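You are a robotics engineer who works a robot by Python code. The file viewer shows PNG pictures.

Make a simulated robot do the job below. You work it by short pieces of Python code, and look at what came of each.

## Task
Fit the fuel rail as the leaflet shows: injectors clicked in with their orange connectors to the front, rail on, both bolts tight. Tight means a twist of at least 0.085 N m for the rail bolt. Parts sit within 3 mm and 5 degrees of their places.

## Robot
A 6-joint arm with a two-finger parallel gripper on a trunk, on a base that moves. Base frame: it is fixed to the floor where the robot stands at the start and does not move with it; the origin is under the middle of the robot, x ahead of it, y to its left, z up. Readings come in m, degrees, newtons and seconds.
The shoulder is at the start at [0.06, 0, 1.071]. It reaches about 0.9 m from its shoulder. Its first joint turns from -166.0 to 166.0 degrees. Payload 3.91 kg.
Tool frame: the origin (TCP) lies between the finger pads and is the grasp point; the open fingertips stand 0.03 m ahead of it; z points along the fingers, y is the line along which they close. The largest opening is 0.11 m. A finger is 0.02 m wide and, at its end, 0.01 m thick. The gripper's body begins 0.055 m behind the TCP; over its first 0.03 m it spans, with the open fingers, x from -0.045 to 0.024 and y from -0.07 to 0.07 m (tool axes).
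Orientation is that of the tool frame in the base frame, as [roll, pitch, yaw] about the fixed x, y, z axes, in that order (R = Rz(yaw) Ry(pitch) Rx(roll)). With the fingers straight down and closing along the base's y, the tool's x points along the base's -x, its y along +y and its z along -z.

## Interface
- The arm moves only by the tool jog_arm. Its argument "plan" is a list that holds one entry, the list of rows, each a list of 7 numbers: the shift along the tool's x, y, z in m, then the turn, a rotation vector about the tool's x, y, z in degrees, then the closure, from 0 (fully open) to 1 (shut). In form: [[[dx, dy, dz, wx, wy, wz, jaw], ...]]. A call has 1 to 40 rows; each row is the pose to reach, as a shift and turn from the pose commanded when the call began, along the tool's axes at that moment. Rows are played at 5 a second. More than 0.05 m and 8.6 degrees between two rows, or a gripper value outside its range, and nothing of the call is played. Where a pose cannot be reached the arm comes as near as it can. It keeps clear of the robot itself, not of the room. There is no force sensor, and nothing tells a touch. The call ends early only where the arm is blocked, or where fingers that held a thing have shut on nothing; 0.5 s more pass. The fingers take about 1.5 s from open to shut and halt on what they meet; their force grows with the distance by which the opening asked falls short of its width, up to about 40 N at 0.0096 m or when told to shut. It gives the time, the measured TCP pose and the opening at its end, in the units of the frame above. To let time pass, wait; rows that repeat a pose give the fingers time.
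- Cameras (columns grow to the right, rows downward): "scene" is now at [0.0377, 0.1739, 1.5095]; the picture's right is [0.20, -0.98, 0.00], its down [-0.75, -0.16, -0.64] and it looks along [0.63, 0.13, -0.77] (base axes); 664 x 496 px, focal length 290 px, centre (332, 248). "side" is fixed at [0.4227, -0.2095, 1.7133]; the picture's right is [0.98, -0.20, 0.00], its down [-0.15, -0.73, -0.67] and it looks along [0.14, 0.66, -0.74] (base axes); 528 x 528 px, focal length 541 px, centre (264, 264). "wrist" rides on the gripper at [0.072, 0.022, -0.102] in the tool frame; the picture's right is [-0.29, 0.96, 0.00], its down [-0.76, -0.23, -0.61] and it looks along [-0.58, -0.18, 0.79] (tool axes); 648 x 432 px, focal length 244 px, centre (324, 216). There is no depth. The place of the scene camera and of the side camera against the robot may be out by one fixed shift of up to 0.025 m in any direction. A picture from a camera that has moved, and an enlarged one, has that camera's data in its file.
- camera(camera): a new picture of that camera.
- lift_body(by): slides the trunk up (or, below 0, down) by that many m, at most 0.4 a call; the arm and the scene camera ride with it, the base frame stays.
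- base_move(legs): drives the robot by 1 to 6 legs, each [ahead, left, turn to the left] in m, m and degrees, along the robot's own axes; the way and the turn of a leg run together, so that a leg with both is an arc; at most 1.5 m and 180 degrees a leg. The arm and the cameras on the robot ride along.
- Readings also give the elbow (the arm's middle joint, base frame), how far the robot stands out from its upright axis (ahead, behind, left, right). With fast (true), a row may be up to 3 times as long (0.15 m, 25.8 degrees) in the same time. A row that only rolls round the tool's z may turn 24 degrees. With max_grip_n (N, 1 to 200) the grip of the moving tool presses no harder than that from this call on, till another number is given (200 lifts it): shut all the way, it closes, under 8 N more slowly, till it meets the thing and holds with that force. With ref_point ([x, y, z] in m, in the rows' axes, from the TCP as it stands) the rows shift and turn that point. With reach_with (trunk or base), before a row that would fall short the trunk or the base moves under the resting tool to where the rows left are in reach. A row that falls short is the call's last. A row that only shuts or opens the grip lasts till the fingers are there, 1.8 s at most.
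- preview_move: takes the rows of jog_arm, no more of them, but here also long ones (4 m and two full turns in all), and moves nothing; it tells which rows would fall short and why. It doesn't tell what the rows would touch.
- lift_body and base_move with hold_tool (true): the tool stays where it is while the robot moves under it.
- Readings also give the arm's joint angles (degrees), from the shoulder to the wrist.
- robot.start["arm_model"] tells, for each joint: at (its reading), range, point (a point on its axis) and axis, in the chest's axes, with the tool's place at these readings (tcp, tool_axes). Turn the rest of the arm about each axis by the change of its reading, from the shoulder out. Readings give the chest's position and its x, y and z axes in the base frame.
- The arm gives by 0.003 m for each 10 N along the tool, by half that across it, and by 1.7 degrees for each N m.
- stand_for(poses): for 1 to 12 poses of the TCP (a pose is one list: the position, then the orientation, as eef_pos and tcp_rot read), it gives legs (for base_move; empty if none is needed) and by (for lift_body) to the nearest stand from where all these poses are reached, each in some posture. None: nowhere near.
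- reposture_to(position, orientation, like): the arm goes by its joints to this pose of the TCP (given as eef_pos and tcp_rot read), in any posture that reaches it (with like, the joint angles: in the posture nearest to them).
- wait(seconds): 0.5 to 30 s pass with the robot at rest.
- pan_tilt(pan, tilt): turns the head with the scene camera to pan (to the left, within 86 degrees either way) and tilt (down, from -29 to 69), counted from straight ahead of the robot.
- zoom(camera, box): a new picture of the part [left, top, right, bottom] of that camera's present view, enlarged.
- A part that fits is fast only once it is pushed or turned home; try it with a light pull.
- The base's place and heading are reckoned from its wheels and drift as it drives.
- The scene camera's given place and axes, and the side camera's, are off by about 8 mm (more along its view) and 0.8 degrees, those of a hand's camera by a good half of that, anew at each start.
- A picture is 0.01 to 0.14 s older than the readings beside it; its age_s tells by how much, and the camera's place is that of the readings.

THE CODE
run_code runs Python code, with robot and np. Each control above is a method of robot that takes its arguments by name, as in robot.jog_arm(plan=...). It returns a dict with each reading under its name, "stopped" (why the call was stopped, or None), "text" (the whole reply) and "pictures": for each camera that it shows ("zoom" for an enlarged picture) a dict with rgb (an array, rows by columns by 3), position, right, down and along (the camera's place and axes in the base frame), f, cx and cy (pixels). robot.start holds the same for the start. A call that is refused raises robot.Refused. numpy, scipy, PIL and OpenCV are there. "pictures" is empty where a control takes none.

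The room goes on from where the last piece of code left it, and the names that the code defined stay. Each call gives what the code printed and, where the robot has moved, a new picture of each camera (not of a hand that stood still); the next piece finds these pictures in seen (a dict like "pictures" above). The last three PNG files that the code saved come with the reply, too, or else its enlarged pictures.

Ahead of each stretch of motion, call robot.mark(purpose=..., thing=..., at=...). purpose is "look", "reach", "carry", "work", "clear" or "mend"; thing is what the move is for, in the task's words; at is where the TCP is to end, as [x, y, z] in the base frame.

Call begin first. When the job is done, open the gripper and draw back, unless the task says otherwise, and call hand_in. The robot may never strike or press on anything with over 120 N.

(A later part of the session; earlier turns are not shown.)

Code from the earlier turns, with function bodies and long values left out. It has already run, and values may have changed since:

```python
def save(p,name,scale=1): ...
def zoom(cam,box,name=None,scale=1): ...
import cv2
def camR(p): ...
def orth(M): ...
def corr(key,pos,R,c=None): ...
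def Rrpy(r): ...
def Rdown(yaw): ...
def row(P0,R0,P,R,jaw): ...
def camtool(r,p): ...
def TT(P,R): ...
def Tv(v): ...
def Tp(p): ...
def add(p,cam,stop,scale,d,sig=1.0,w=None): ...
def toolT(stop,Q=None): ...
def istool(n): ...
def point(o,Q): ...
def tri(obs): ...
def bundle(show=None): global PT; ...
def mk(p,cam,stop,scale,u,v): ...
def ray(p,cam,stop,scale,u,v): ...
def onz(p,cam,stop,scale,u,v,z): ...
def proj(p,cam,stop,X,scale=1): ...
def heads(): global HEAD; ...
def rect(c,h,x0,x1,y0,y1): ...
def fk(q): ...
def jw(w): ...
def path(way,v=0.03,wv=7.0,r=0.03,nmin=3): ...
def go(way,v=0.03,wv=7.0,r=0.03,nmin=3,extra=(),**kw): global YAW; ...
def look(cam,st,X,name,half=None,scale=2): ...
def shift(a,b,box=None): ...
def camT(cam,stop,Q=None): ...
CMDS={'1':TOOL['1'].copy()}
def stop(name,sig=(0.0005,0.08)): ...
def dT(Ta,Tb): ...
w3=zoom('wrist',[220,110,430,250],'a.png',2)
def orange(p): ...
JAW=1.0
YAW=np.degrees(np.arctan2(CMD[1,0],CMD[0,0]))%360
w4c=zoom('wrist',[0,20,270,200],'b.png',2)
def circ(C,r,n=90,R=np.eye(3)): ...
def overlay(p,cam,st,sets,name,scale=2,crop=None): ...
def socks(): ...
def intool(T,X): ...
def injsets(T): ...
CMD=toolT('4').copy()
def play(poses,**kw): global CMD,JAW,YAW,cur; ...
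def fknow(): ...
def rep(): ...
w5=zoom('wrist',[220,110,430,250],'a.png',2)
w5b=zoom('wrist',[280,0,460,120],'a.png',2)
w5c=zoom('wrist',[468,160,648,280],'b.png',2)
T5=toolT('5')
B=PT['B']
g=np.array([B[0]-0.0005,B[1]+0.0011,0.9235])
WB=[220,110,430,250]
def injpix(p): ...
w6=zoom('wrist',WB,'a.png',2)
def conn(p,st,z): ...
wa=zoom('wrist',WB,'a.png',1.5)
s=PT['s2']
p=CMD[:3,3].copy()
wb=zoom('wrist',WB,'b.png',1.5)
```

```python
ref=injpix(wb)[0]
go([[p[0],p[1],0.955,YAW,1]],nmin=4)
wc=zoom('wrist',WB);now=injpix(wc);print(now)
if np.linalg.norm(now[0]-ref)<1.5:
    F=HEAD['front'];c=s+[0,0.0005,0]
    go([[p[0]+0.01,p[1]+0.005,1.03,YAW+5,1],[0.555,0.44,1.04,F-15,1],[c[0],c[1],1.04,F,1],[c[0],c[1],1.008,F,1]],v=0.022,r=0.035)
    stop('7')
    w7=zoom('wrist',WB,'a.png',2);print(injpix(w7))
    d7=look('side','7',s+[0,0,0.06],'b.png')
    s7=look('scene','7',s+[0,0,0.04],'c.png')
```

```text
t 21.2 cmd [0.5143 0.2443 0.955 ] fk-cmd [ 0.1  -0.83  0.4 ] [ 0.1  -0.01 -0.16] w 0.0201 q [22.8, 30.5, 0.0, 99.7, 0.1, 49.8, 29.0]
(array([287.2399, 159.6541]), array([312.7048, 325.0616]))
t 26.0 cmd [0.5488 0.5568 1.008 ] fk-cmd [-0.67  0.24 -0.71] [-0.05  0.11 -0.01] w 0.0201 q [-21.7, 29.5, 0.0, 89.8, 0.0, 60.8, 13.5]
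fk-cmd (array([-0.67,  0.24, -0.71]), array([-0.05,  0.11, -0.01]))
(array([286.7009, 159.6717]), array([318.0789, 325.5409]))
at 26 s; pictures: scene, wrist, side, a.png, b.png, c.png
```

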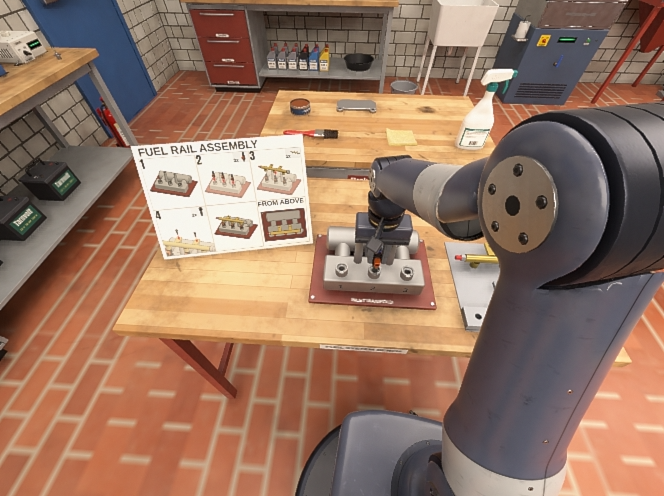

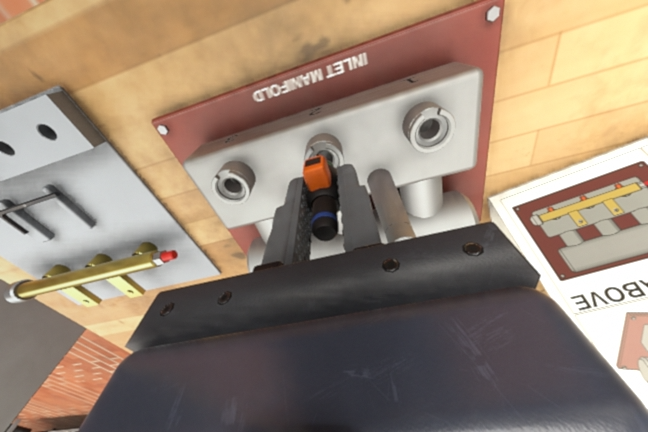

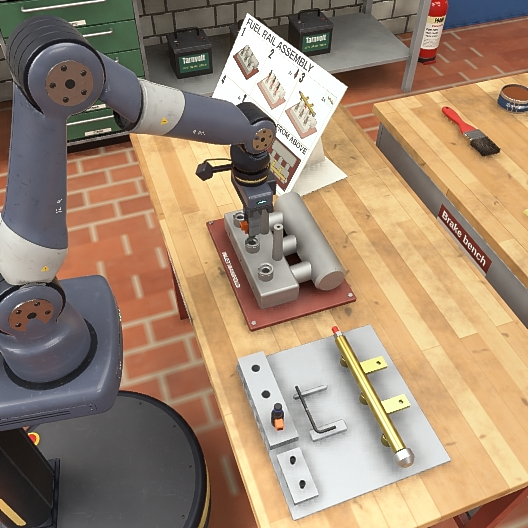

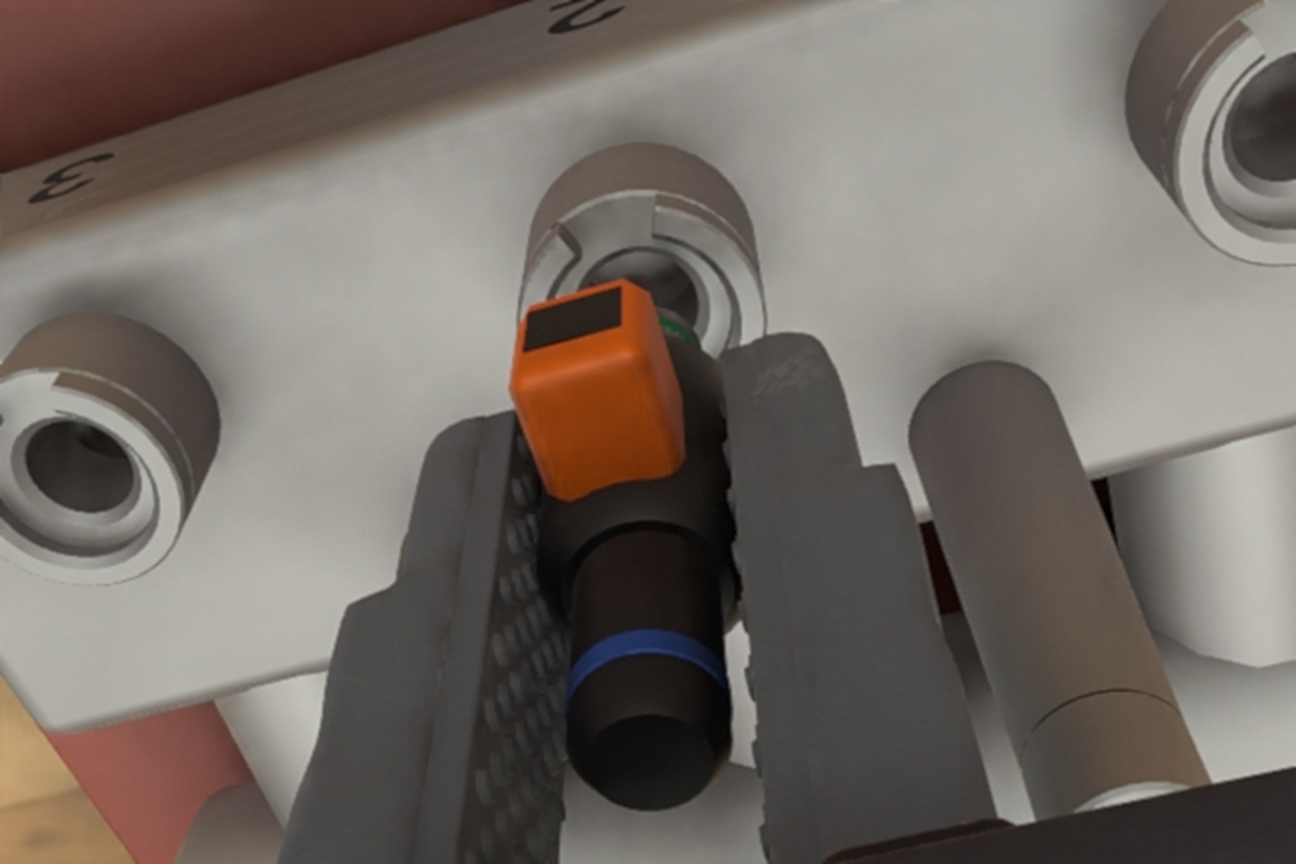

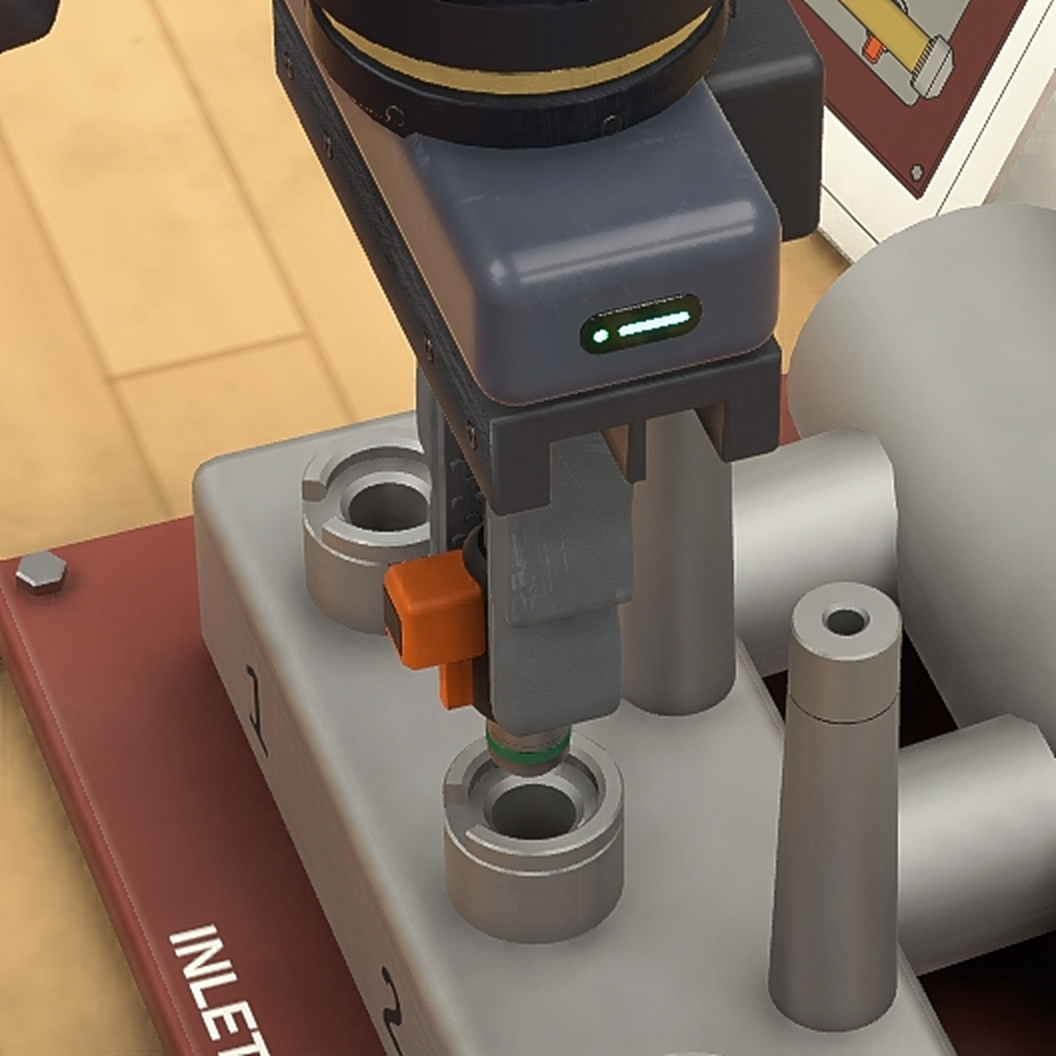

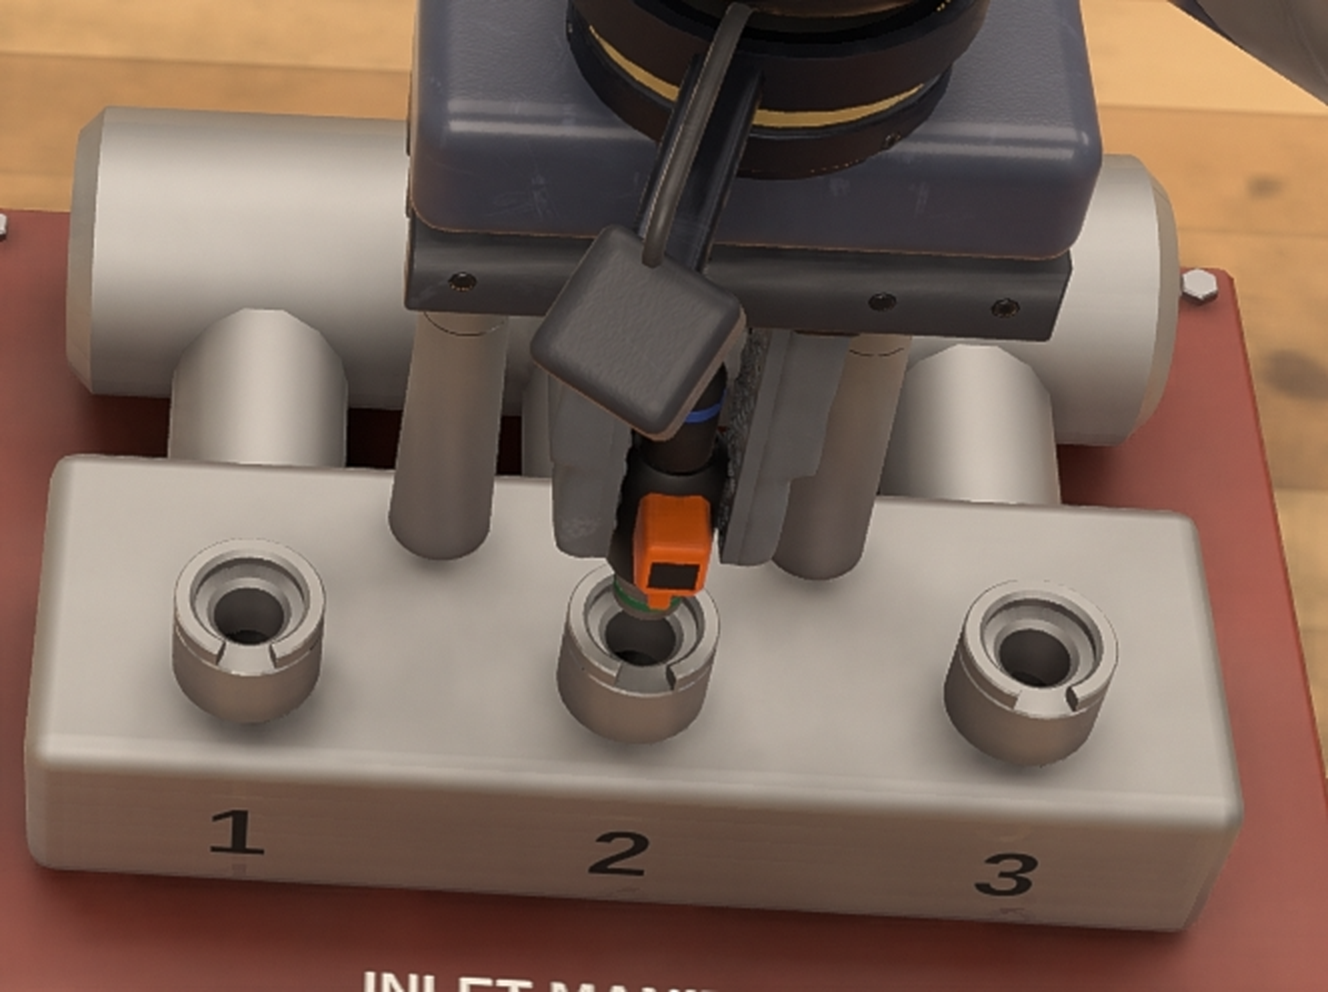

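```python
add(s7,'scene','7',2,{'g1':(462,281),'g3':(881,302),'g4':(1005,309),'f++':(607,557),'f+-':(721,562)},1.2,0.0201)
add(d7,'side','7',2,{'g1':(289,67),'g2':(328,147),'g3':(429,349),'g4':(472,436)},1.5,0.0201)
add(seen['wrist'],'wrist','7',1,dict(hFL=(493.5,14),hFR=(163,130)),0.6)
bundle(['s1','s2','s3'])
T7=toolT('7');print(dT(T7,CMD),(T7[:3,3]-PT['s2'])*1000)
c=tri([mk(w7,'wrist','7',2,573.5,319.3),mk(s7,'scene','7',2,672,576),mk(d7,'side','7',2,392,622)]);print('conn',intool(T7,c)*1000)
s=PT['s2'];zb=c[2]-0.0234;print('body bottom',zb,T7[2,3]-zb)
Ti=TT([s[0],s[1],zb],Rrpy([0,0,HEAD['front']]))
def injsets(T):
    f=lambda X:X@T[:3,:3].T+T[:3,3]
    return [f(circ([0,0,0.0574],0.0052,30)),f(circ([0,0,0.0345],0.0105,40)),f(circ([0,0,0],0.0105,40)),f(np.array([[0.0232,y,z] for y in(-.0045,.0045) for z in (.0199,.0269)])),f(circ([0,0,-0.011],0.007,30))]
overlay(w7,'wrist','7',injsets(Ti),'a.png',3,(600,200,1400,1296));overlay(d7,'side','7',injsets(Ti),'b.png',4,(700,900,1400,1800));overlay(s7,'scene','7',injsets(Ti),'c.png',4,(1000,700,1700,1500))
```

```text
rms 0.8218808675208435
mount [-0.91 -0.25 -7.23] [0.1  0.16 0.1 ] sd [0.11 0.36 0.47] [0.06 0.04 0.05]
scene [-4.18 -6.71 -3.89] [-0.17  0.02 -0.22] sd [0.54 0.71 0.86] [0.05 0.04 0.05]
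side [ -6.56 -16.35 -14.79] [-0.25 -0.13 -0.7 ] sd [1.16 0.9  1.25] [0.05 0.07 0.06]
base0 [-0.0009 -0.0019 -0.0006] [0.45 0.54 0.46]
pad [0.0098 0.0008 0.0301] [0.06 0.06 0.5 ]
scr [ 0.0235  0.0459  0.0252 -0.0638] [0.19 0.09 0.07 0.54]
d1 [ 0.13 -0.23 -0.33] [ 0.01 -0.02 -0.01] sd [0.24 0.23 0.28] [0.03 0.04 0.03]
d2 [-0.53  0.32  0.03] [ 0.02  0.01 -0.02] sd [0.24 0.24 0.26] [0.05 0.05 0.05]
d3 [-0.37 -0.08  0.42] [-0.05 -0.02  0.  ] sd [0.26 0.24 0.3 ] [0.07 0.07 0.06]
d4 [-0.24  0.02 -0.3 ] [-0.    0.05  0.01] sd [0.23 0.24 0.24] [0.05 0.05 0.04]
d5 [ 0.1 -0.1  0.5] [ 0.04 -0.02  0.05] sd [0.27 0.27 0.31] [0.07 0.07 0.05]
d7 [ 0.17 -0.29  0.26] [0.02 0.03 0.01] sd [0.28 0.29 0.27] [0.05 0.06 0.06]
Ps1 [0.537  0.6352 0.9424] [0.38 0.42 0.64]
Ps2 [0.5488 0.5564 0.9425] [0.33 0.35 0.63]
Ps3 [0.5607 0.4774 0.9424] [0.3  0.3  0.62]
res trFR scene 0 [-0.1151 -3.2815]
res A wrist 0 [1.4457 2.826 ]
res B wrist 0 [1.4697 2.6782]
res B scene 1 [ 4.1988 -0.7908]
res C scene 1 [ 4.3263 -0.1362]
res f-+ wrist 1 [ 2.7427 -0.4471]
(array([-0.8 , -0.07, -0.97]), array([-0.07,  0.14, -0.02])) [-0.8318  0.2695 64.5489]
conn [22.9699  0.2393 17.4764]
body bottom 0.966218738066629 0.04081550146481905
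at 26 s; pictures: a.png, b.png, c.png
```

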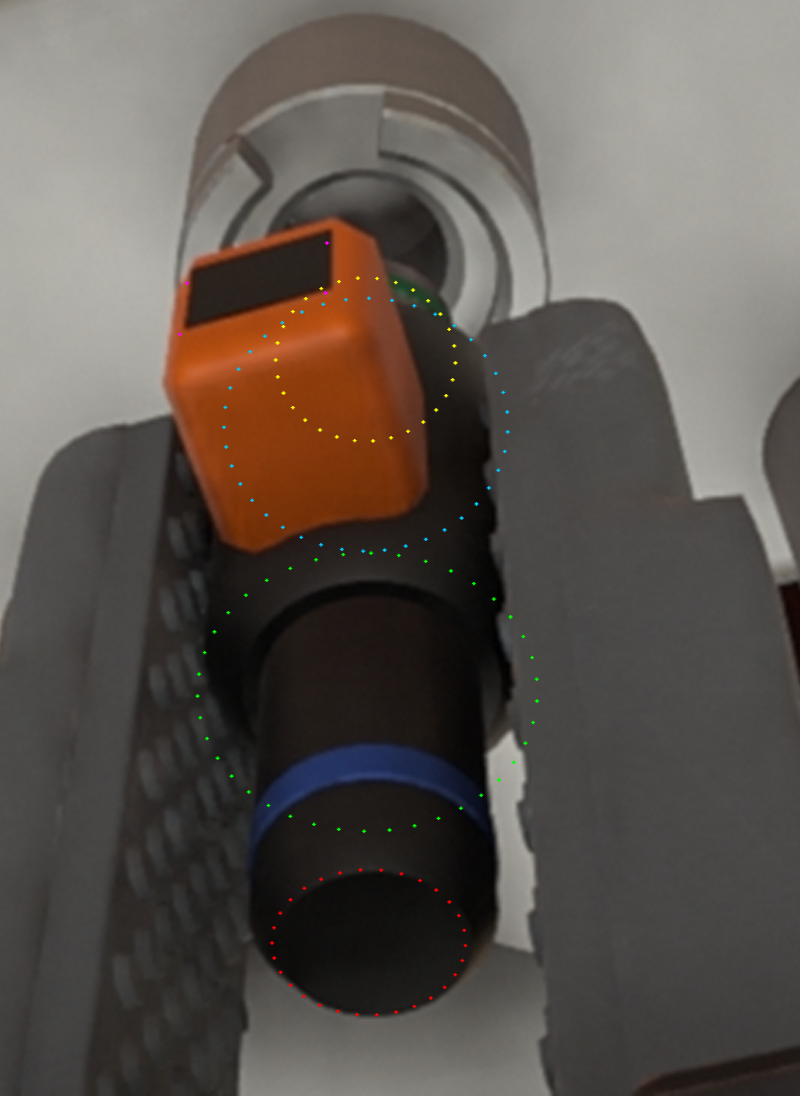

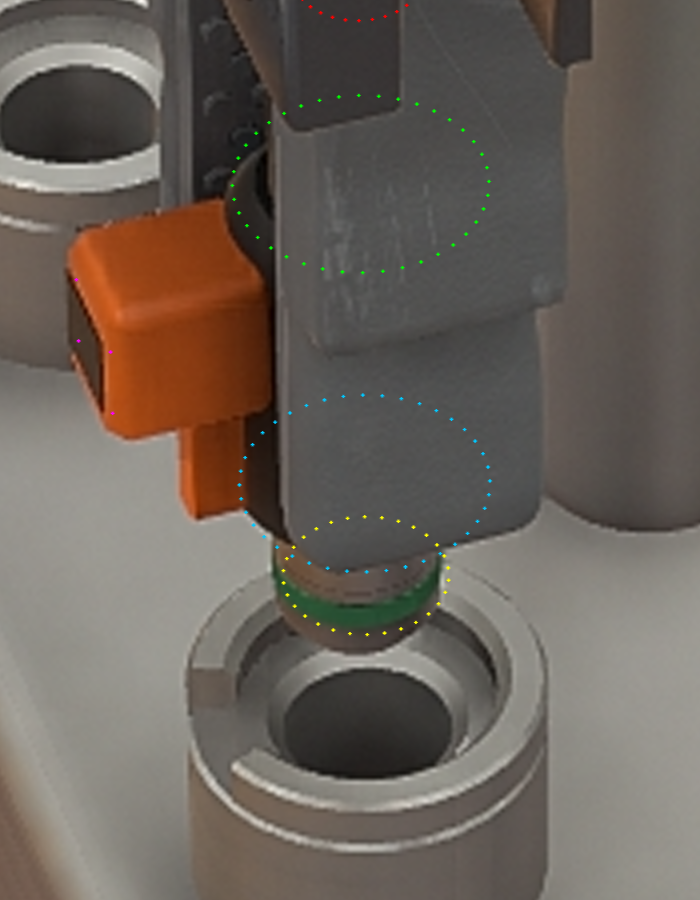

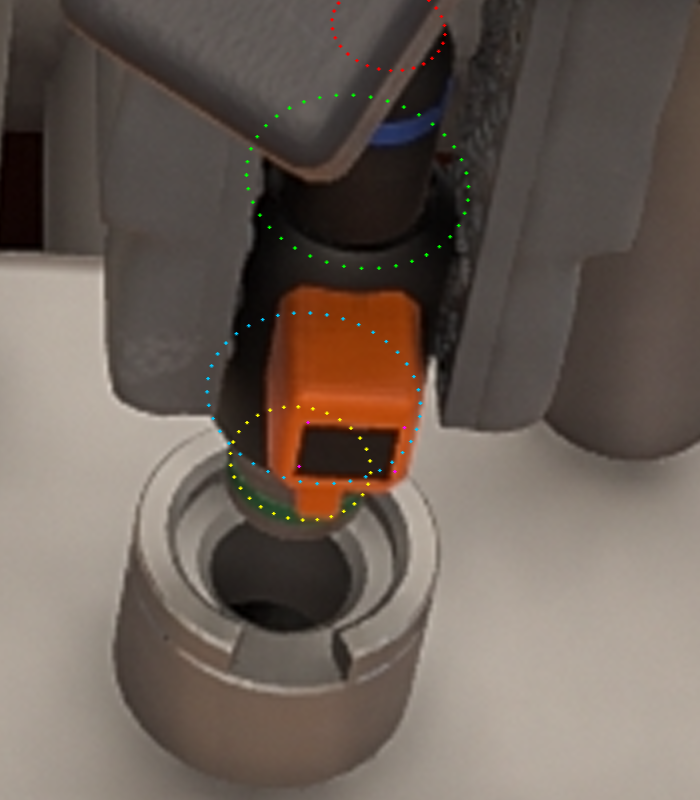

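```python
F=HEAD['front'];c=s+[0.0004,0.0002,0]
robot.mark(purpose='work',thing='injector',at=[float(s[0]),float(s[1]),0.979])
go([[c[0],c[1],0.998,F,1],[c[0],c[1],0.978,F,1]],v=0.005,r=0.004)
stop('8')
w8=zoom('wrist',WB,'a.png',1.5);print(injpix(w8))
d8=look('side','8',s+[0,0,0.04],'b.png')
```

```text
t 28.2 cmd [0.5492 0.5566 0.978 ] fk-cmd [-1.04 -0.84  1.95] [ 0.18 -0.23 -0.06] w 0.0201 q [-21.5, 31.9, 0.0, 91.8, 0.1, 56.0, 13.3]
fk-cmd (array([-1.04, -0.84,  1.95]), array([ 0.18, -0.23, -0.06]))
(array([286.6717, 159.6939]), array([318.7162, 326.0078]))
at 28 s; pictures: scene, wrist, side, a.png, b.png
```

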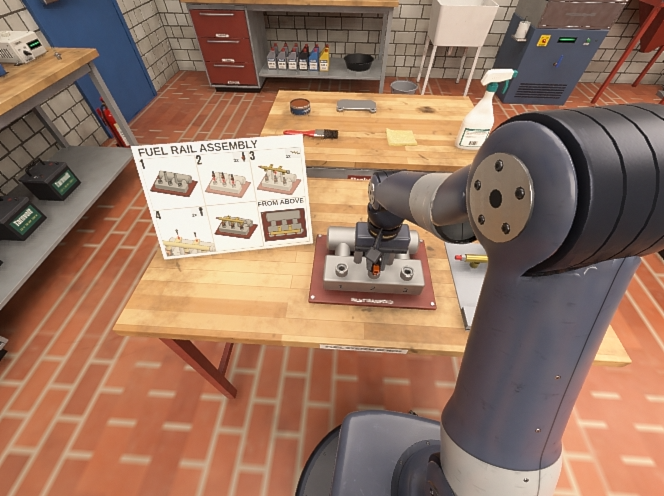

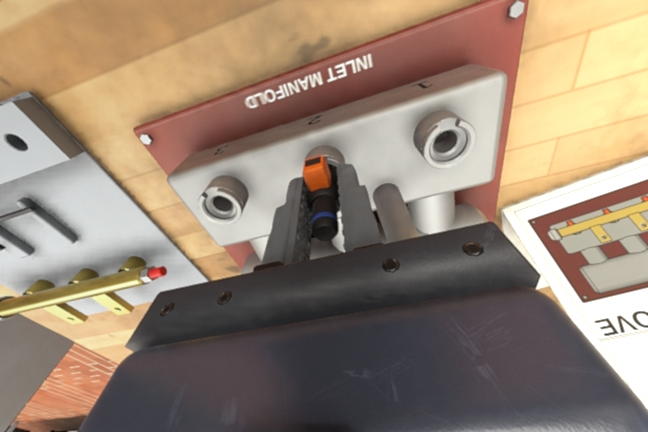

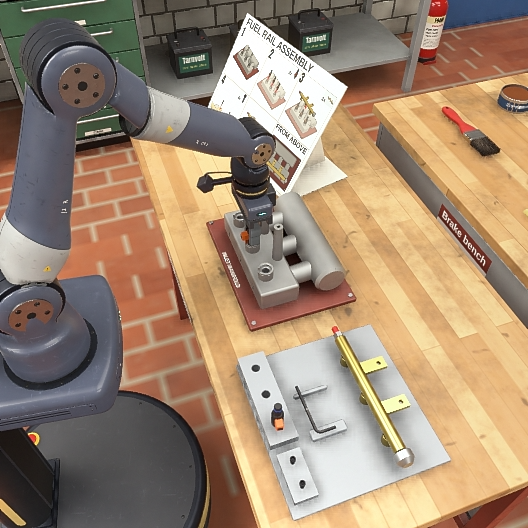

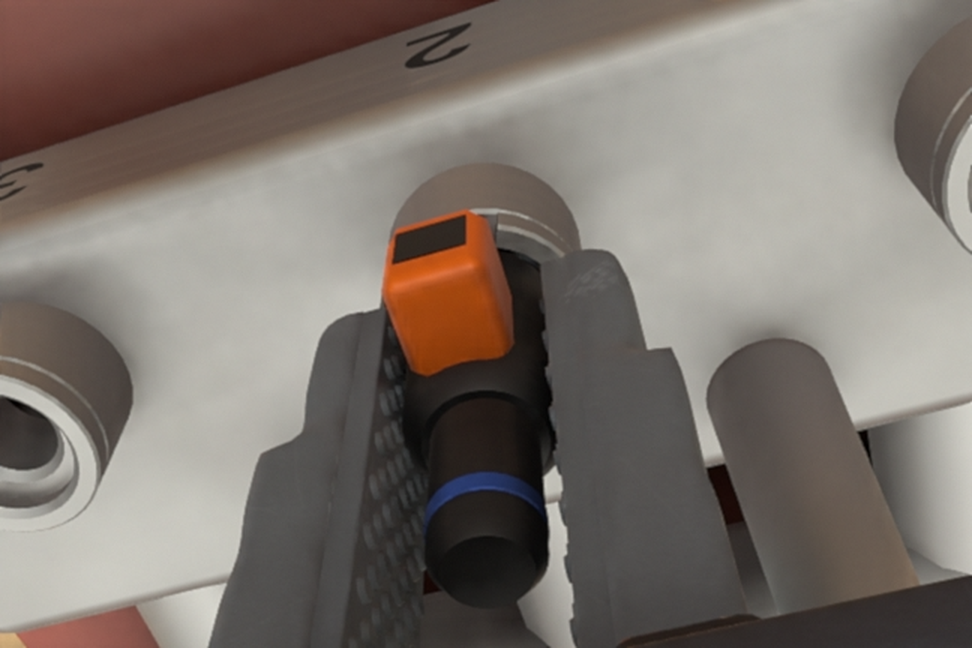

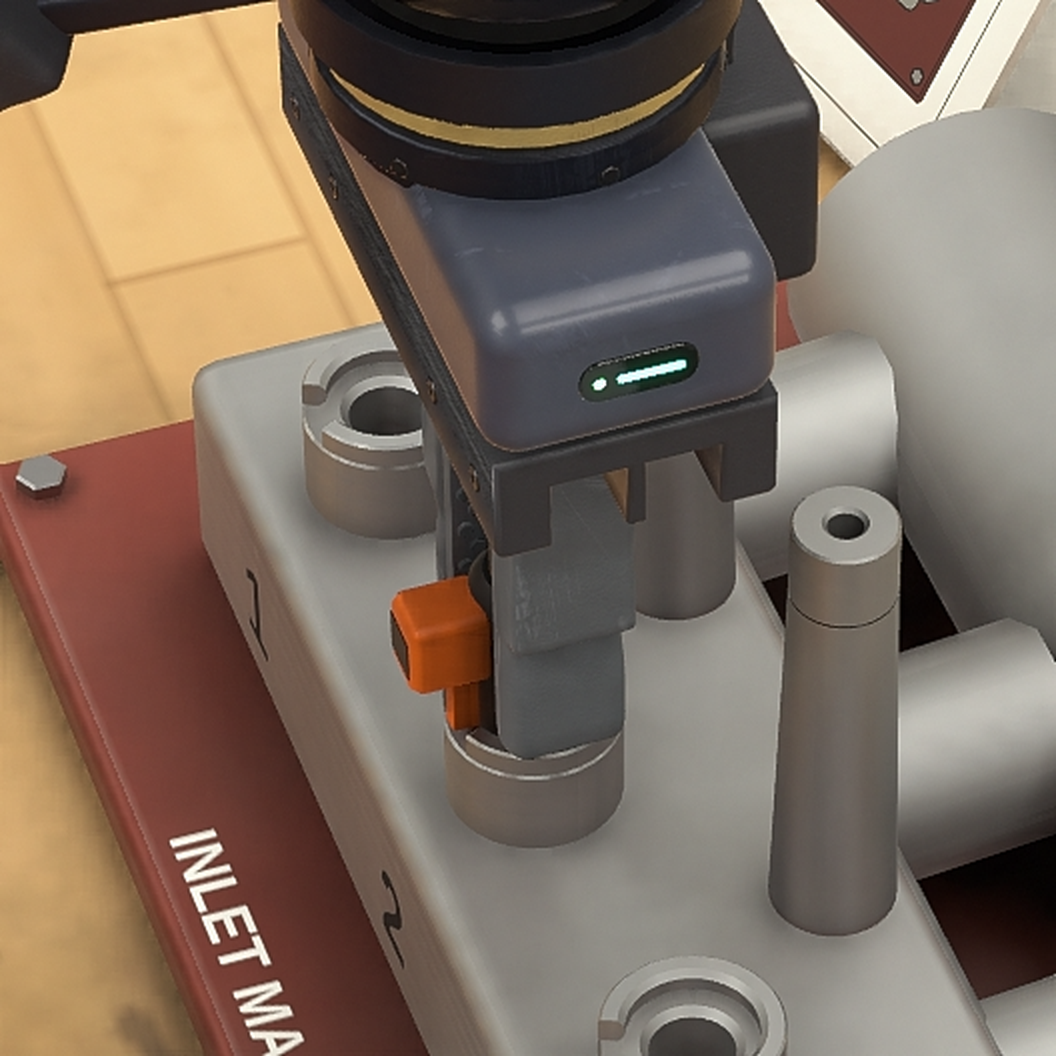

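```python
def ocen(p,cam,st,X):
    f=np.asarray(p['rgb']).astype(float);u=proj(p,cam,st,X)
    o=((f[...,0]>70)&(f[...,0]>1.9*f[...,1])&(f[...,0]>4*f[...,2])).astype(np.uint8)
    n,l,S,c=cv2.connectedComponentsWithStats(o);i=min([i for i in range(1,n) if S[i,4]>200],key=lambda i:np.linalg.norm(c[i]-u));return c[i]+.5,S[i]
def track(a,b,box):
    g=lambda p:np.asarray(p['rgb']).astype(np.float32)
    T=g(a)[box[1]:box[3],box[0]:box[2]];r=cv2.matchTemplate(g(b),T,cv2.TM_CCOEFF_NORMED)
    y,x=np.unravel_index(r.argmax(),r.shape);sub=lambda m,z,p:(m-p)/(2*(m-2*z+p))
    return np.array([x+sub(*r[y,x-1:x+2])-box[0],y+sub(*r[y-1:y+2,x])-box[1]]),r.max()
def dz_side(a,b,box,X):
    d,q=track(a,b,box);k=(proj(a,'side','1',X+[0,0,0.001])-proj(a,'side','1',X));return round(float(d[1]/k[1]),2),round(float(d[0]/3),2),round(float(q),2)
CB=[192,286,243,348]
go([[c[0],c[1],0.973,F,1]],nmin=3)
t=look('side','8',s+[0,0,0.04],'a.png');print('dz',dz_side(d8,t,CB,s),injpix(zoom('wrist',WB)))
stop('9');s9=look('scene','9',s+[0,0,0.02],'b.png')
```

```text
t 28.9 cmd [0.5492 0.5566 0.973 ] fk-cmd [-1.04 -0.56  6.07] [ 0.05 -0.1  -0.11] w 0.0201 q [-21.6, 32.2, 0.0, 91.6, 0.0, 56.1, 13.5]
dz (-0.78, 0.23, 0.97) (array([286.6556, 159.7393]), array([317.6732, 326.0658]))
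fk-cmd (array([-1.04, -0.56,  6.07]), array([ 0.05, -0.1 , -0.11]))
at 29 s; pictures: scene, wrist, side, a.png, b.png
```

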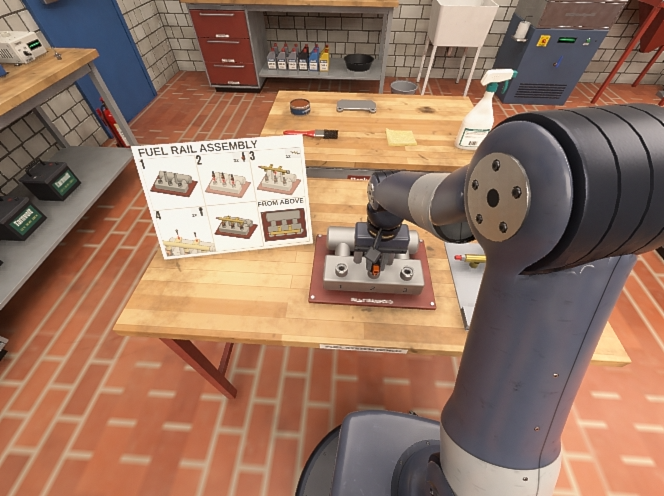

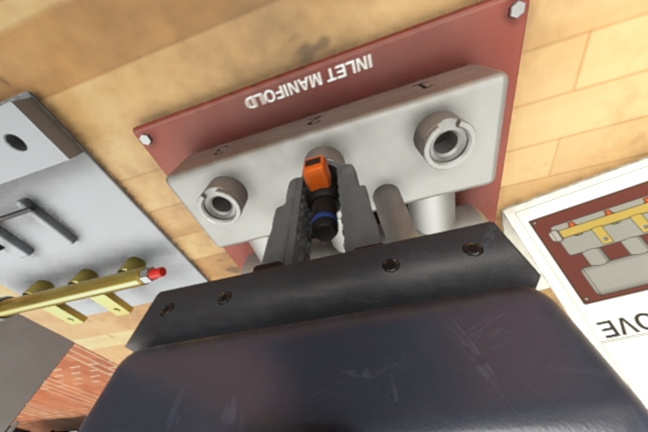

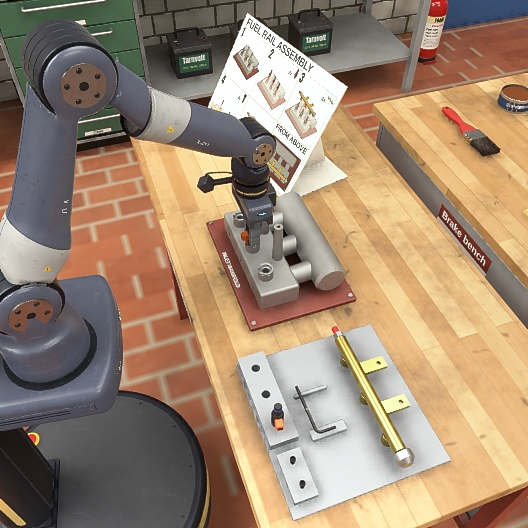

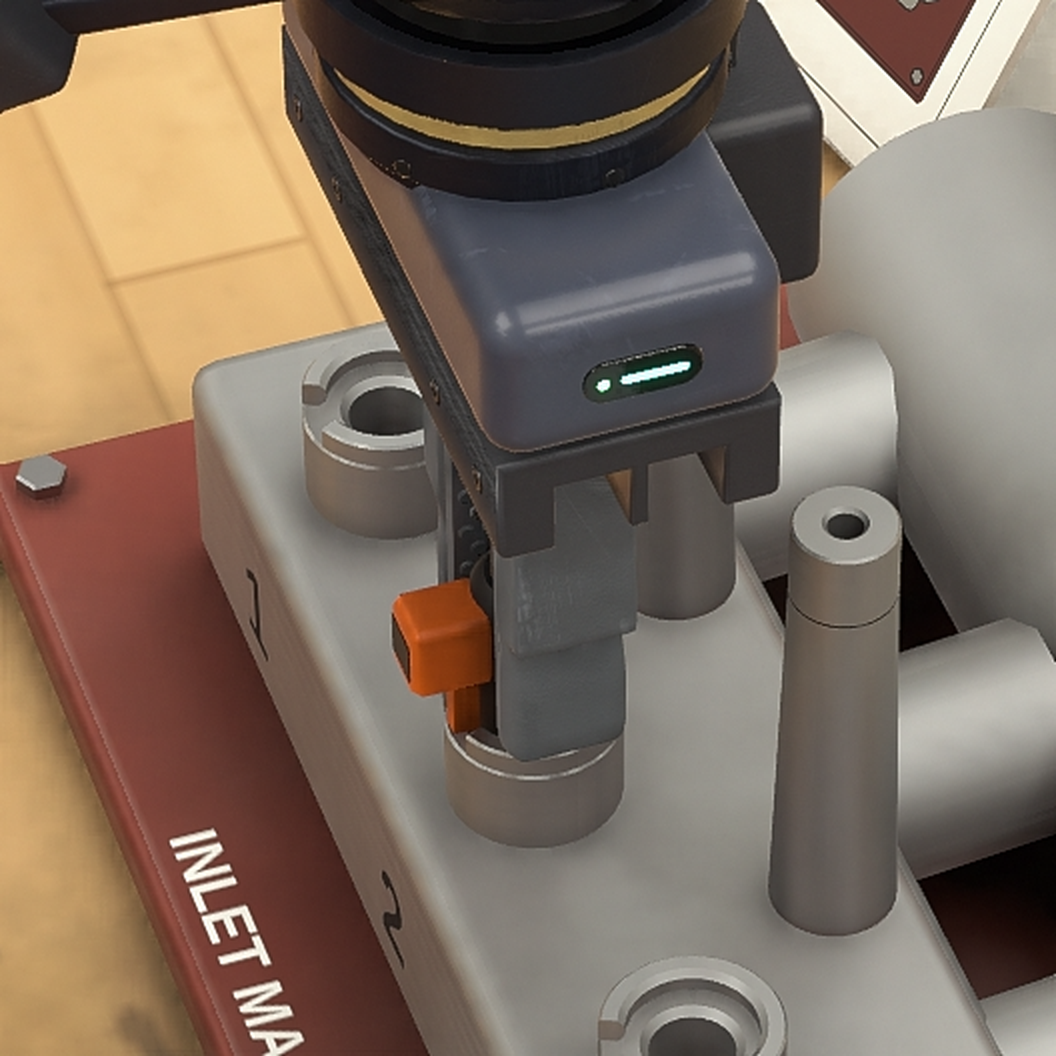

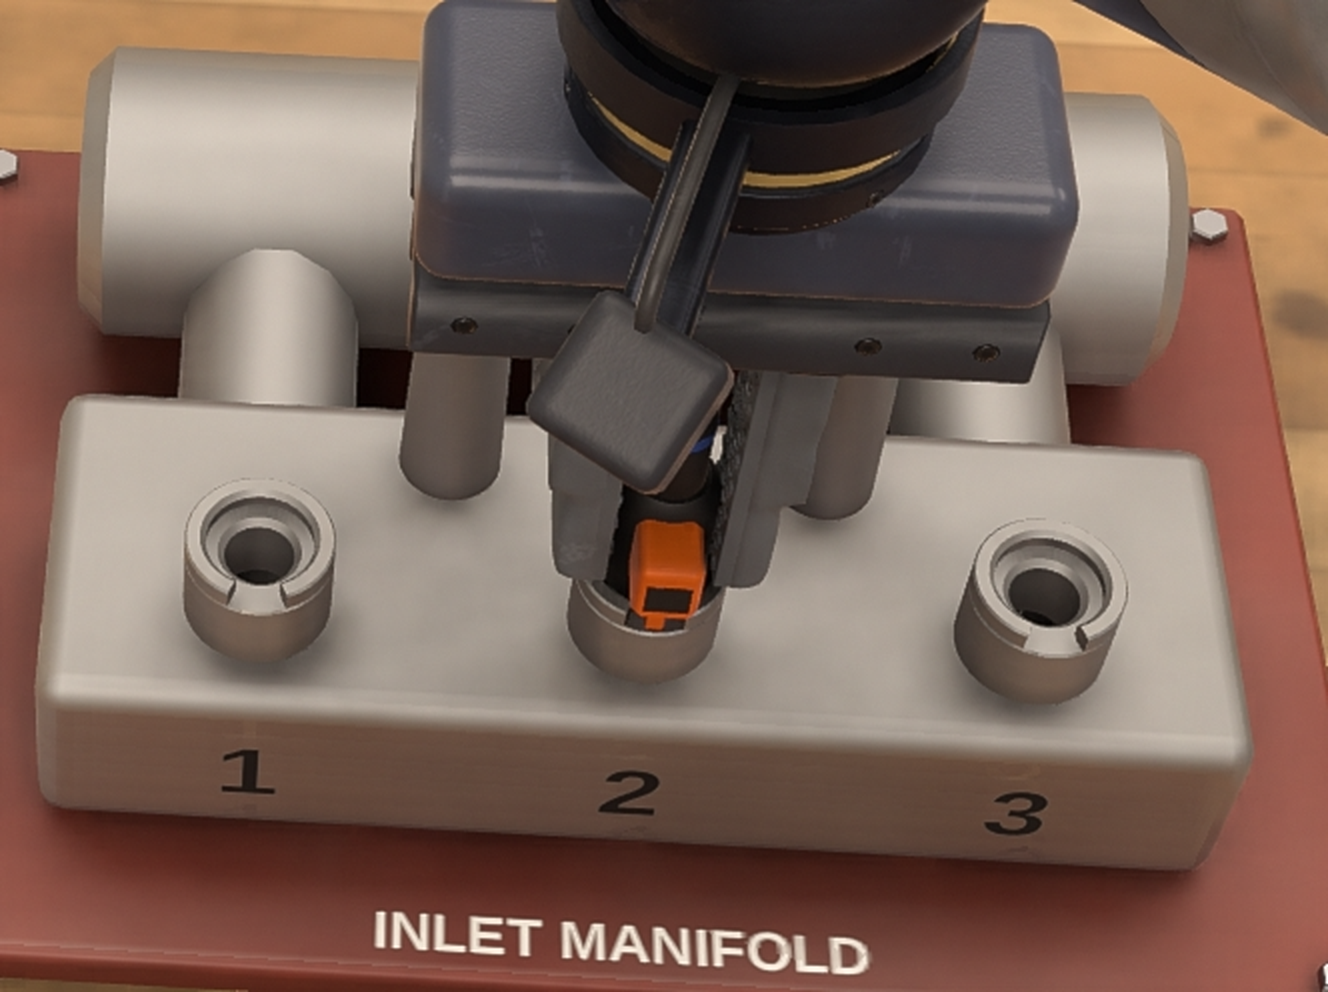

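```python
dseat=t
go([[c[0],c[1],0.9815,F,1]],nmin=3)
t=look('side','8',s+[0,0,0.04]);print('dz',dz_side(dseat,t,CB,s),injpix(zoom('wrist',WB,'a.png')))
```

```text
t 29.9 cmd [0.5492 0.5566 0.9815] fk-cmd [-0.54  0.1  -2.42] [-0.01 -0.16  0.05] w 0.0201 q [-21.7, 32.0, 0.0, 91.7, -0.1, 56.1, 13.5]
Traceback (most recent call last):
  File "code34", line 4, in <module>
    t=look('side','8',s+[0,0,0.04]);print('dz',dz_side(dseat,t,CB,s),injpix(zoom('wrist',WB,'a.png')))
TypeError: look() missing 1 required positional argument: 'name'
at 30 s; pictures: scene, wrist, side
```

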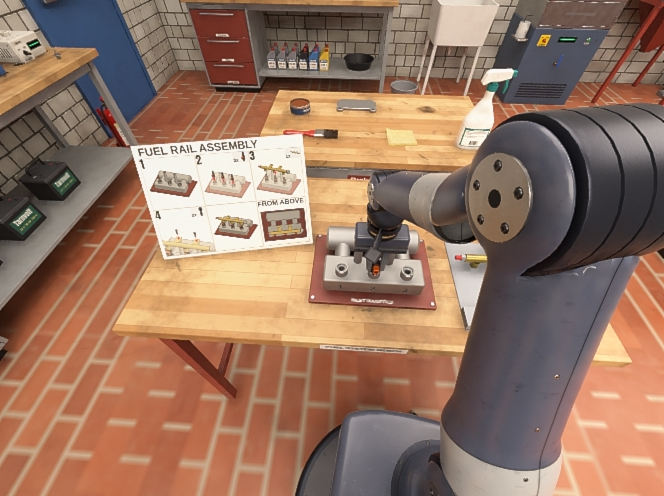

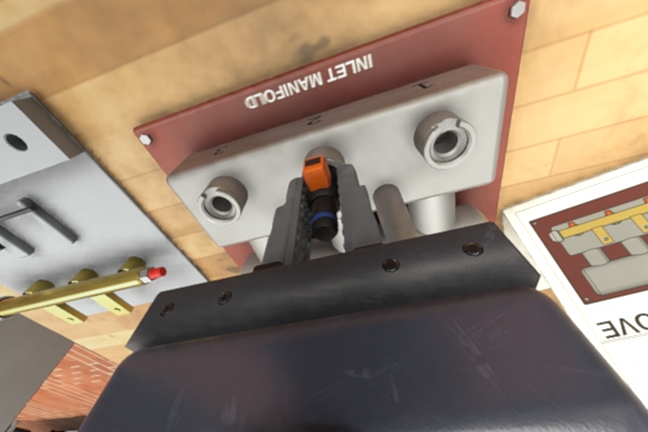

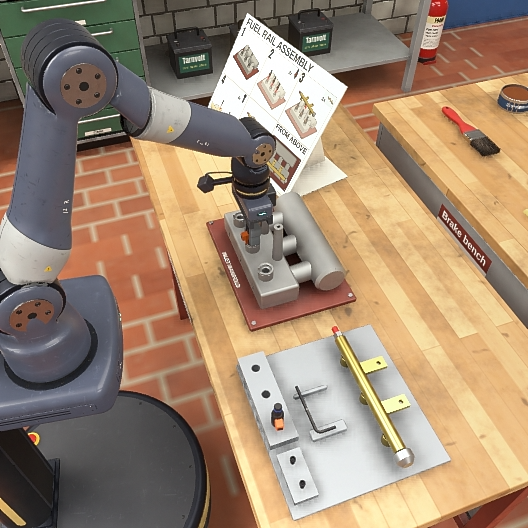

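```python
t=look('side','8',s+[0,0,0.04],None);r_=dz_side(dseat,t,CB,s);print('dz',r_)
if abs(r_[0])<0.4:
    robot.mark(purpose='clear',thing='injector',at=[float(s[0]),float(s[1]),1.05])
    play([(TT([c[0],c[1],0.980],Rdown(F)),jw(0.034))])
    C=PT['C'];g=C+[-0.0003,0.0013,0]
    robot.mark(purpose='reach',thing='injector',at=[float(C[0]),float(C[1]),0.923])
    go([[c[0],c[1],1.065,F,JAW],[0.545,0.40,1.055,F+35,JAW],[g[0],g[1],1.01,HEAD['C'],JAW],[g[0],g[1],0.932,HEAD['C'],JAW]],v=0.028,r=0.03)
    stop('10')
    w10=zoom('wrist',WB,'a.png',2);print(conn(w10,'10',PT['cB'][2]))
    look('scene','10',s+[0,0,0.02],'b.png')
```

```text
dz (0.03, 0.0, 1.0)
t 31.5 cmd [0.5492 0.5566 0.98  ] fk-cmd [-1.09 -0.78 -0.03] [-0.09 -0.01 -0.05] w 0.0341 q [-21.6, 32.0, 0.0, 91.6, -0.1, 56.4, 13.5]
t 36.2 cmd [0.5226 0.1903 0.932 ] fk-cmd [-0.3  -2.51  0.56] [ 0.06 -0.1   0.12] w 0.0341 q [29.3, 36.7, 0.0, 94.4, 0.1, 48.8, -118.2]
fk-cmd (array([-0.3 , -2.51,  0.56]), array([ 0.06, -0.1 ,  0.12]))
[21.9941  0.2998 26.3321]
at 36 s; pictures: scene, wrist, side, a.png, b.png
```

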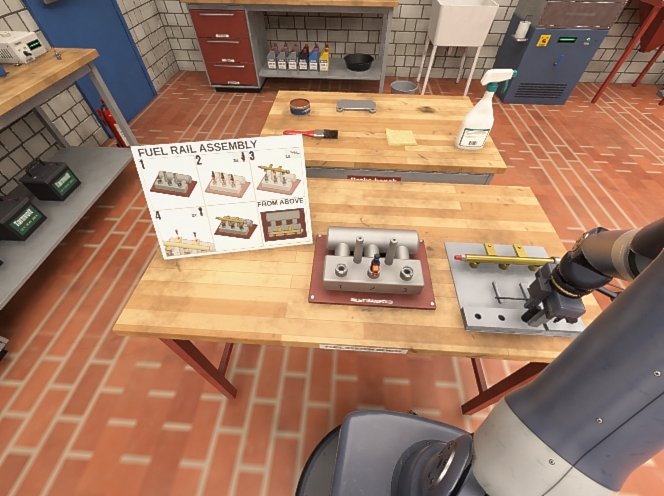

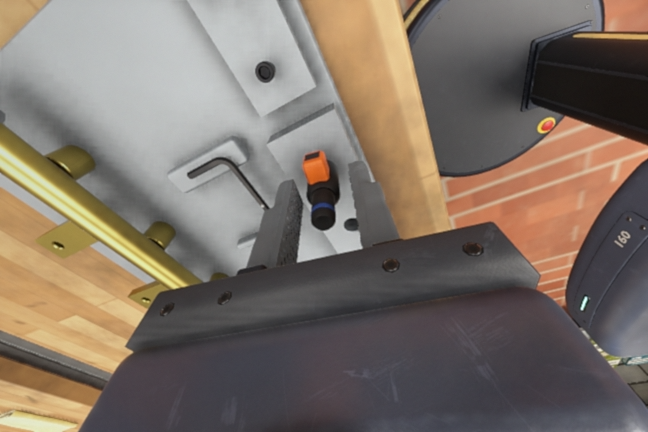

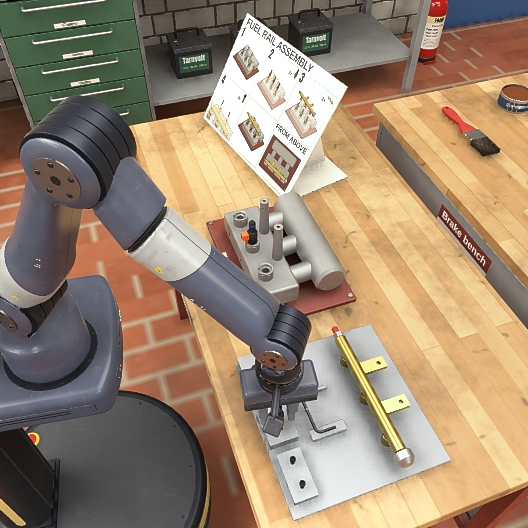

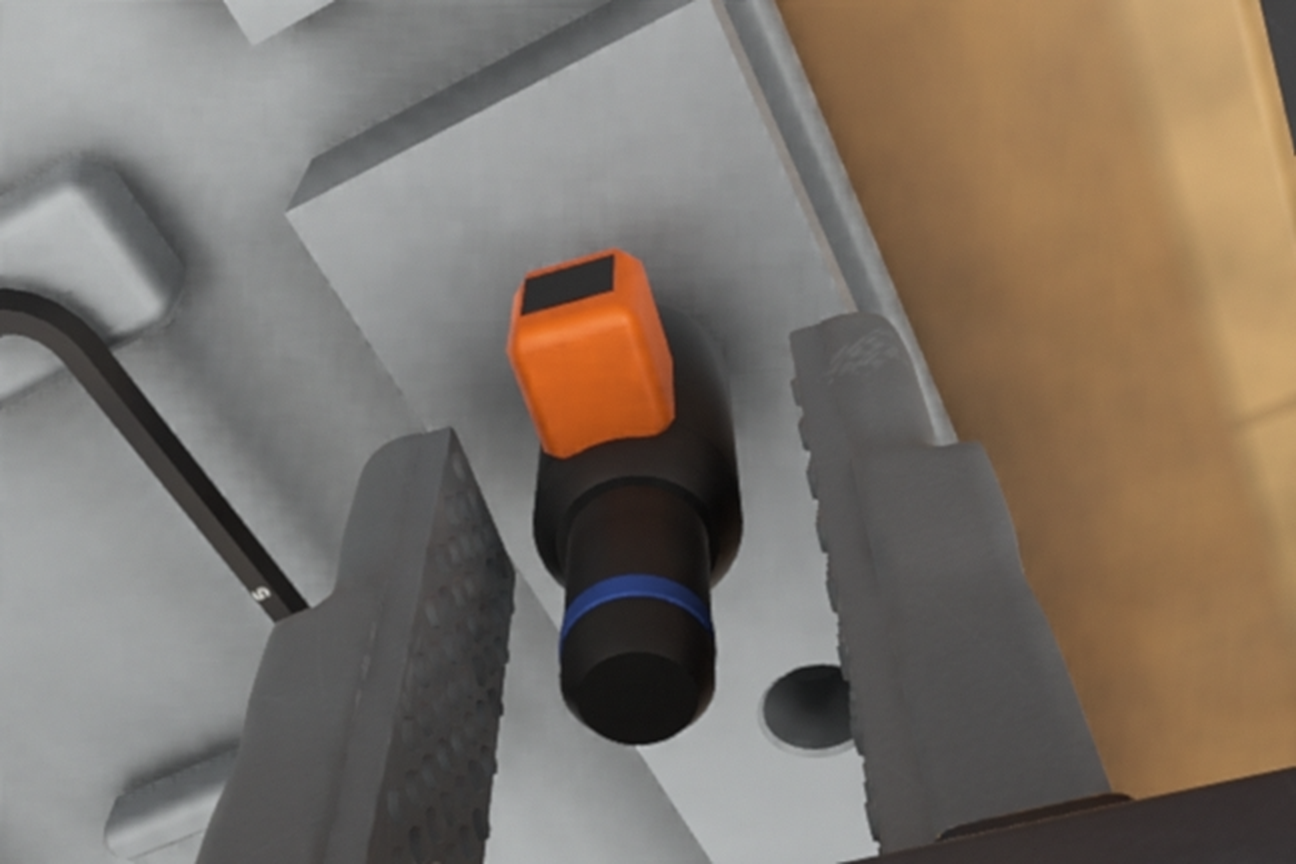

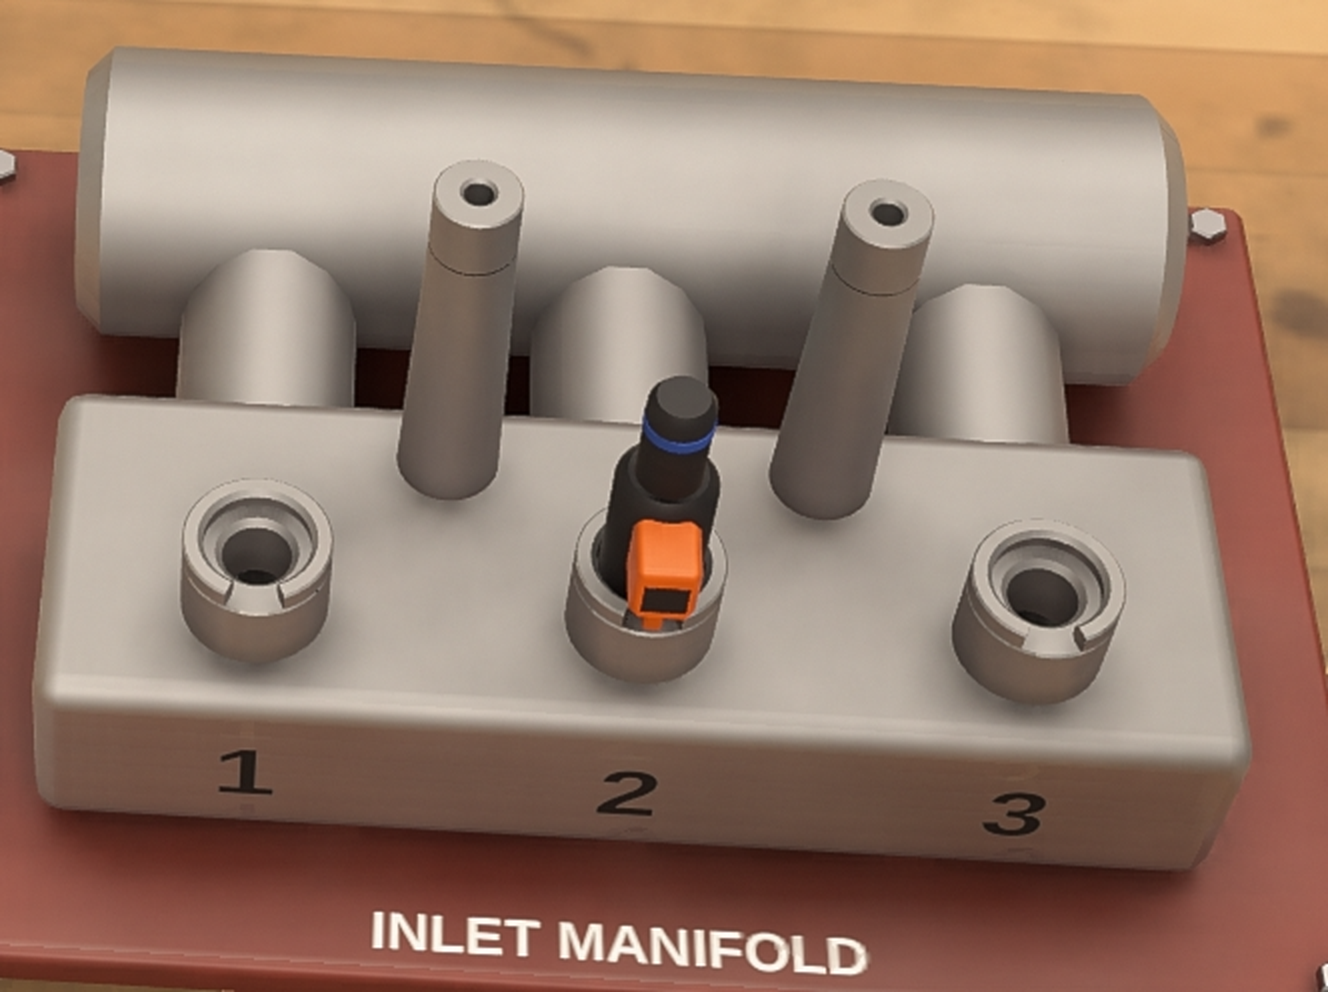

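```python
T=toolT('10');print(intool(T,onz(w10,'wrist','10',2,638,697,PT['C'][2]))*1000,(PT['C']-T[:3,3])*1000)
w10b=zoom('wrist',[200,0,380,120],'a.png',2)
w10c=zoom('wrist',[0,130,270,310],'b.png',2)
```

```text
[-0.9165 -1.1102 -7.7033] [0.6033 1.2133 7.7062]
at 36 s; pictures: a.png, b.png
```

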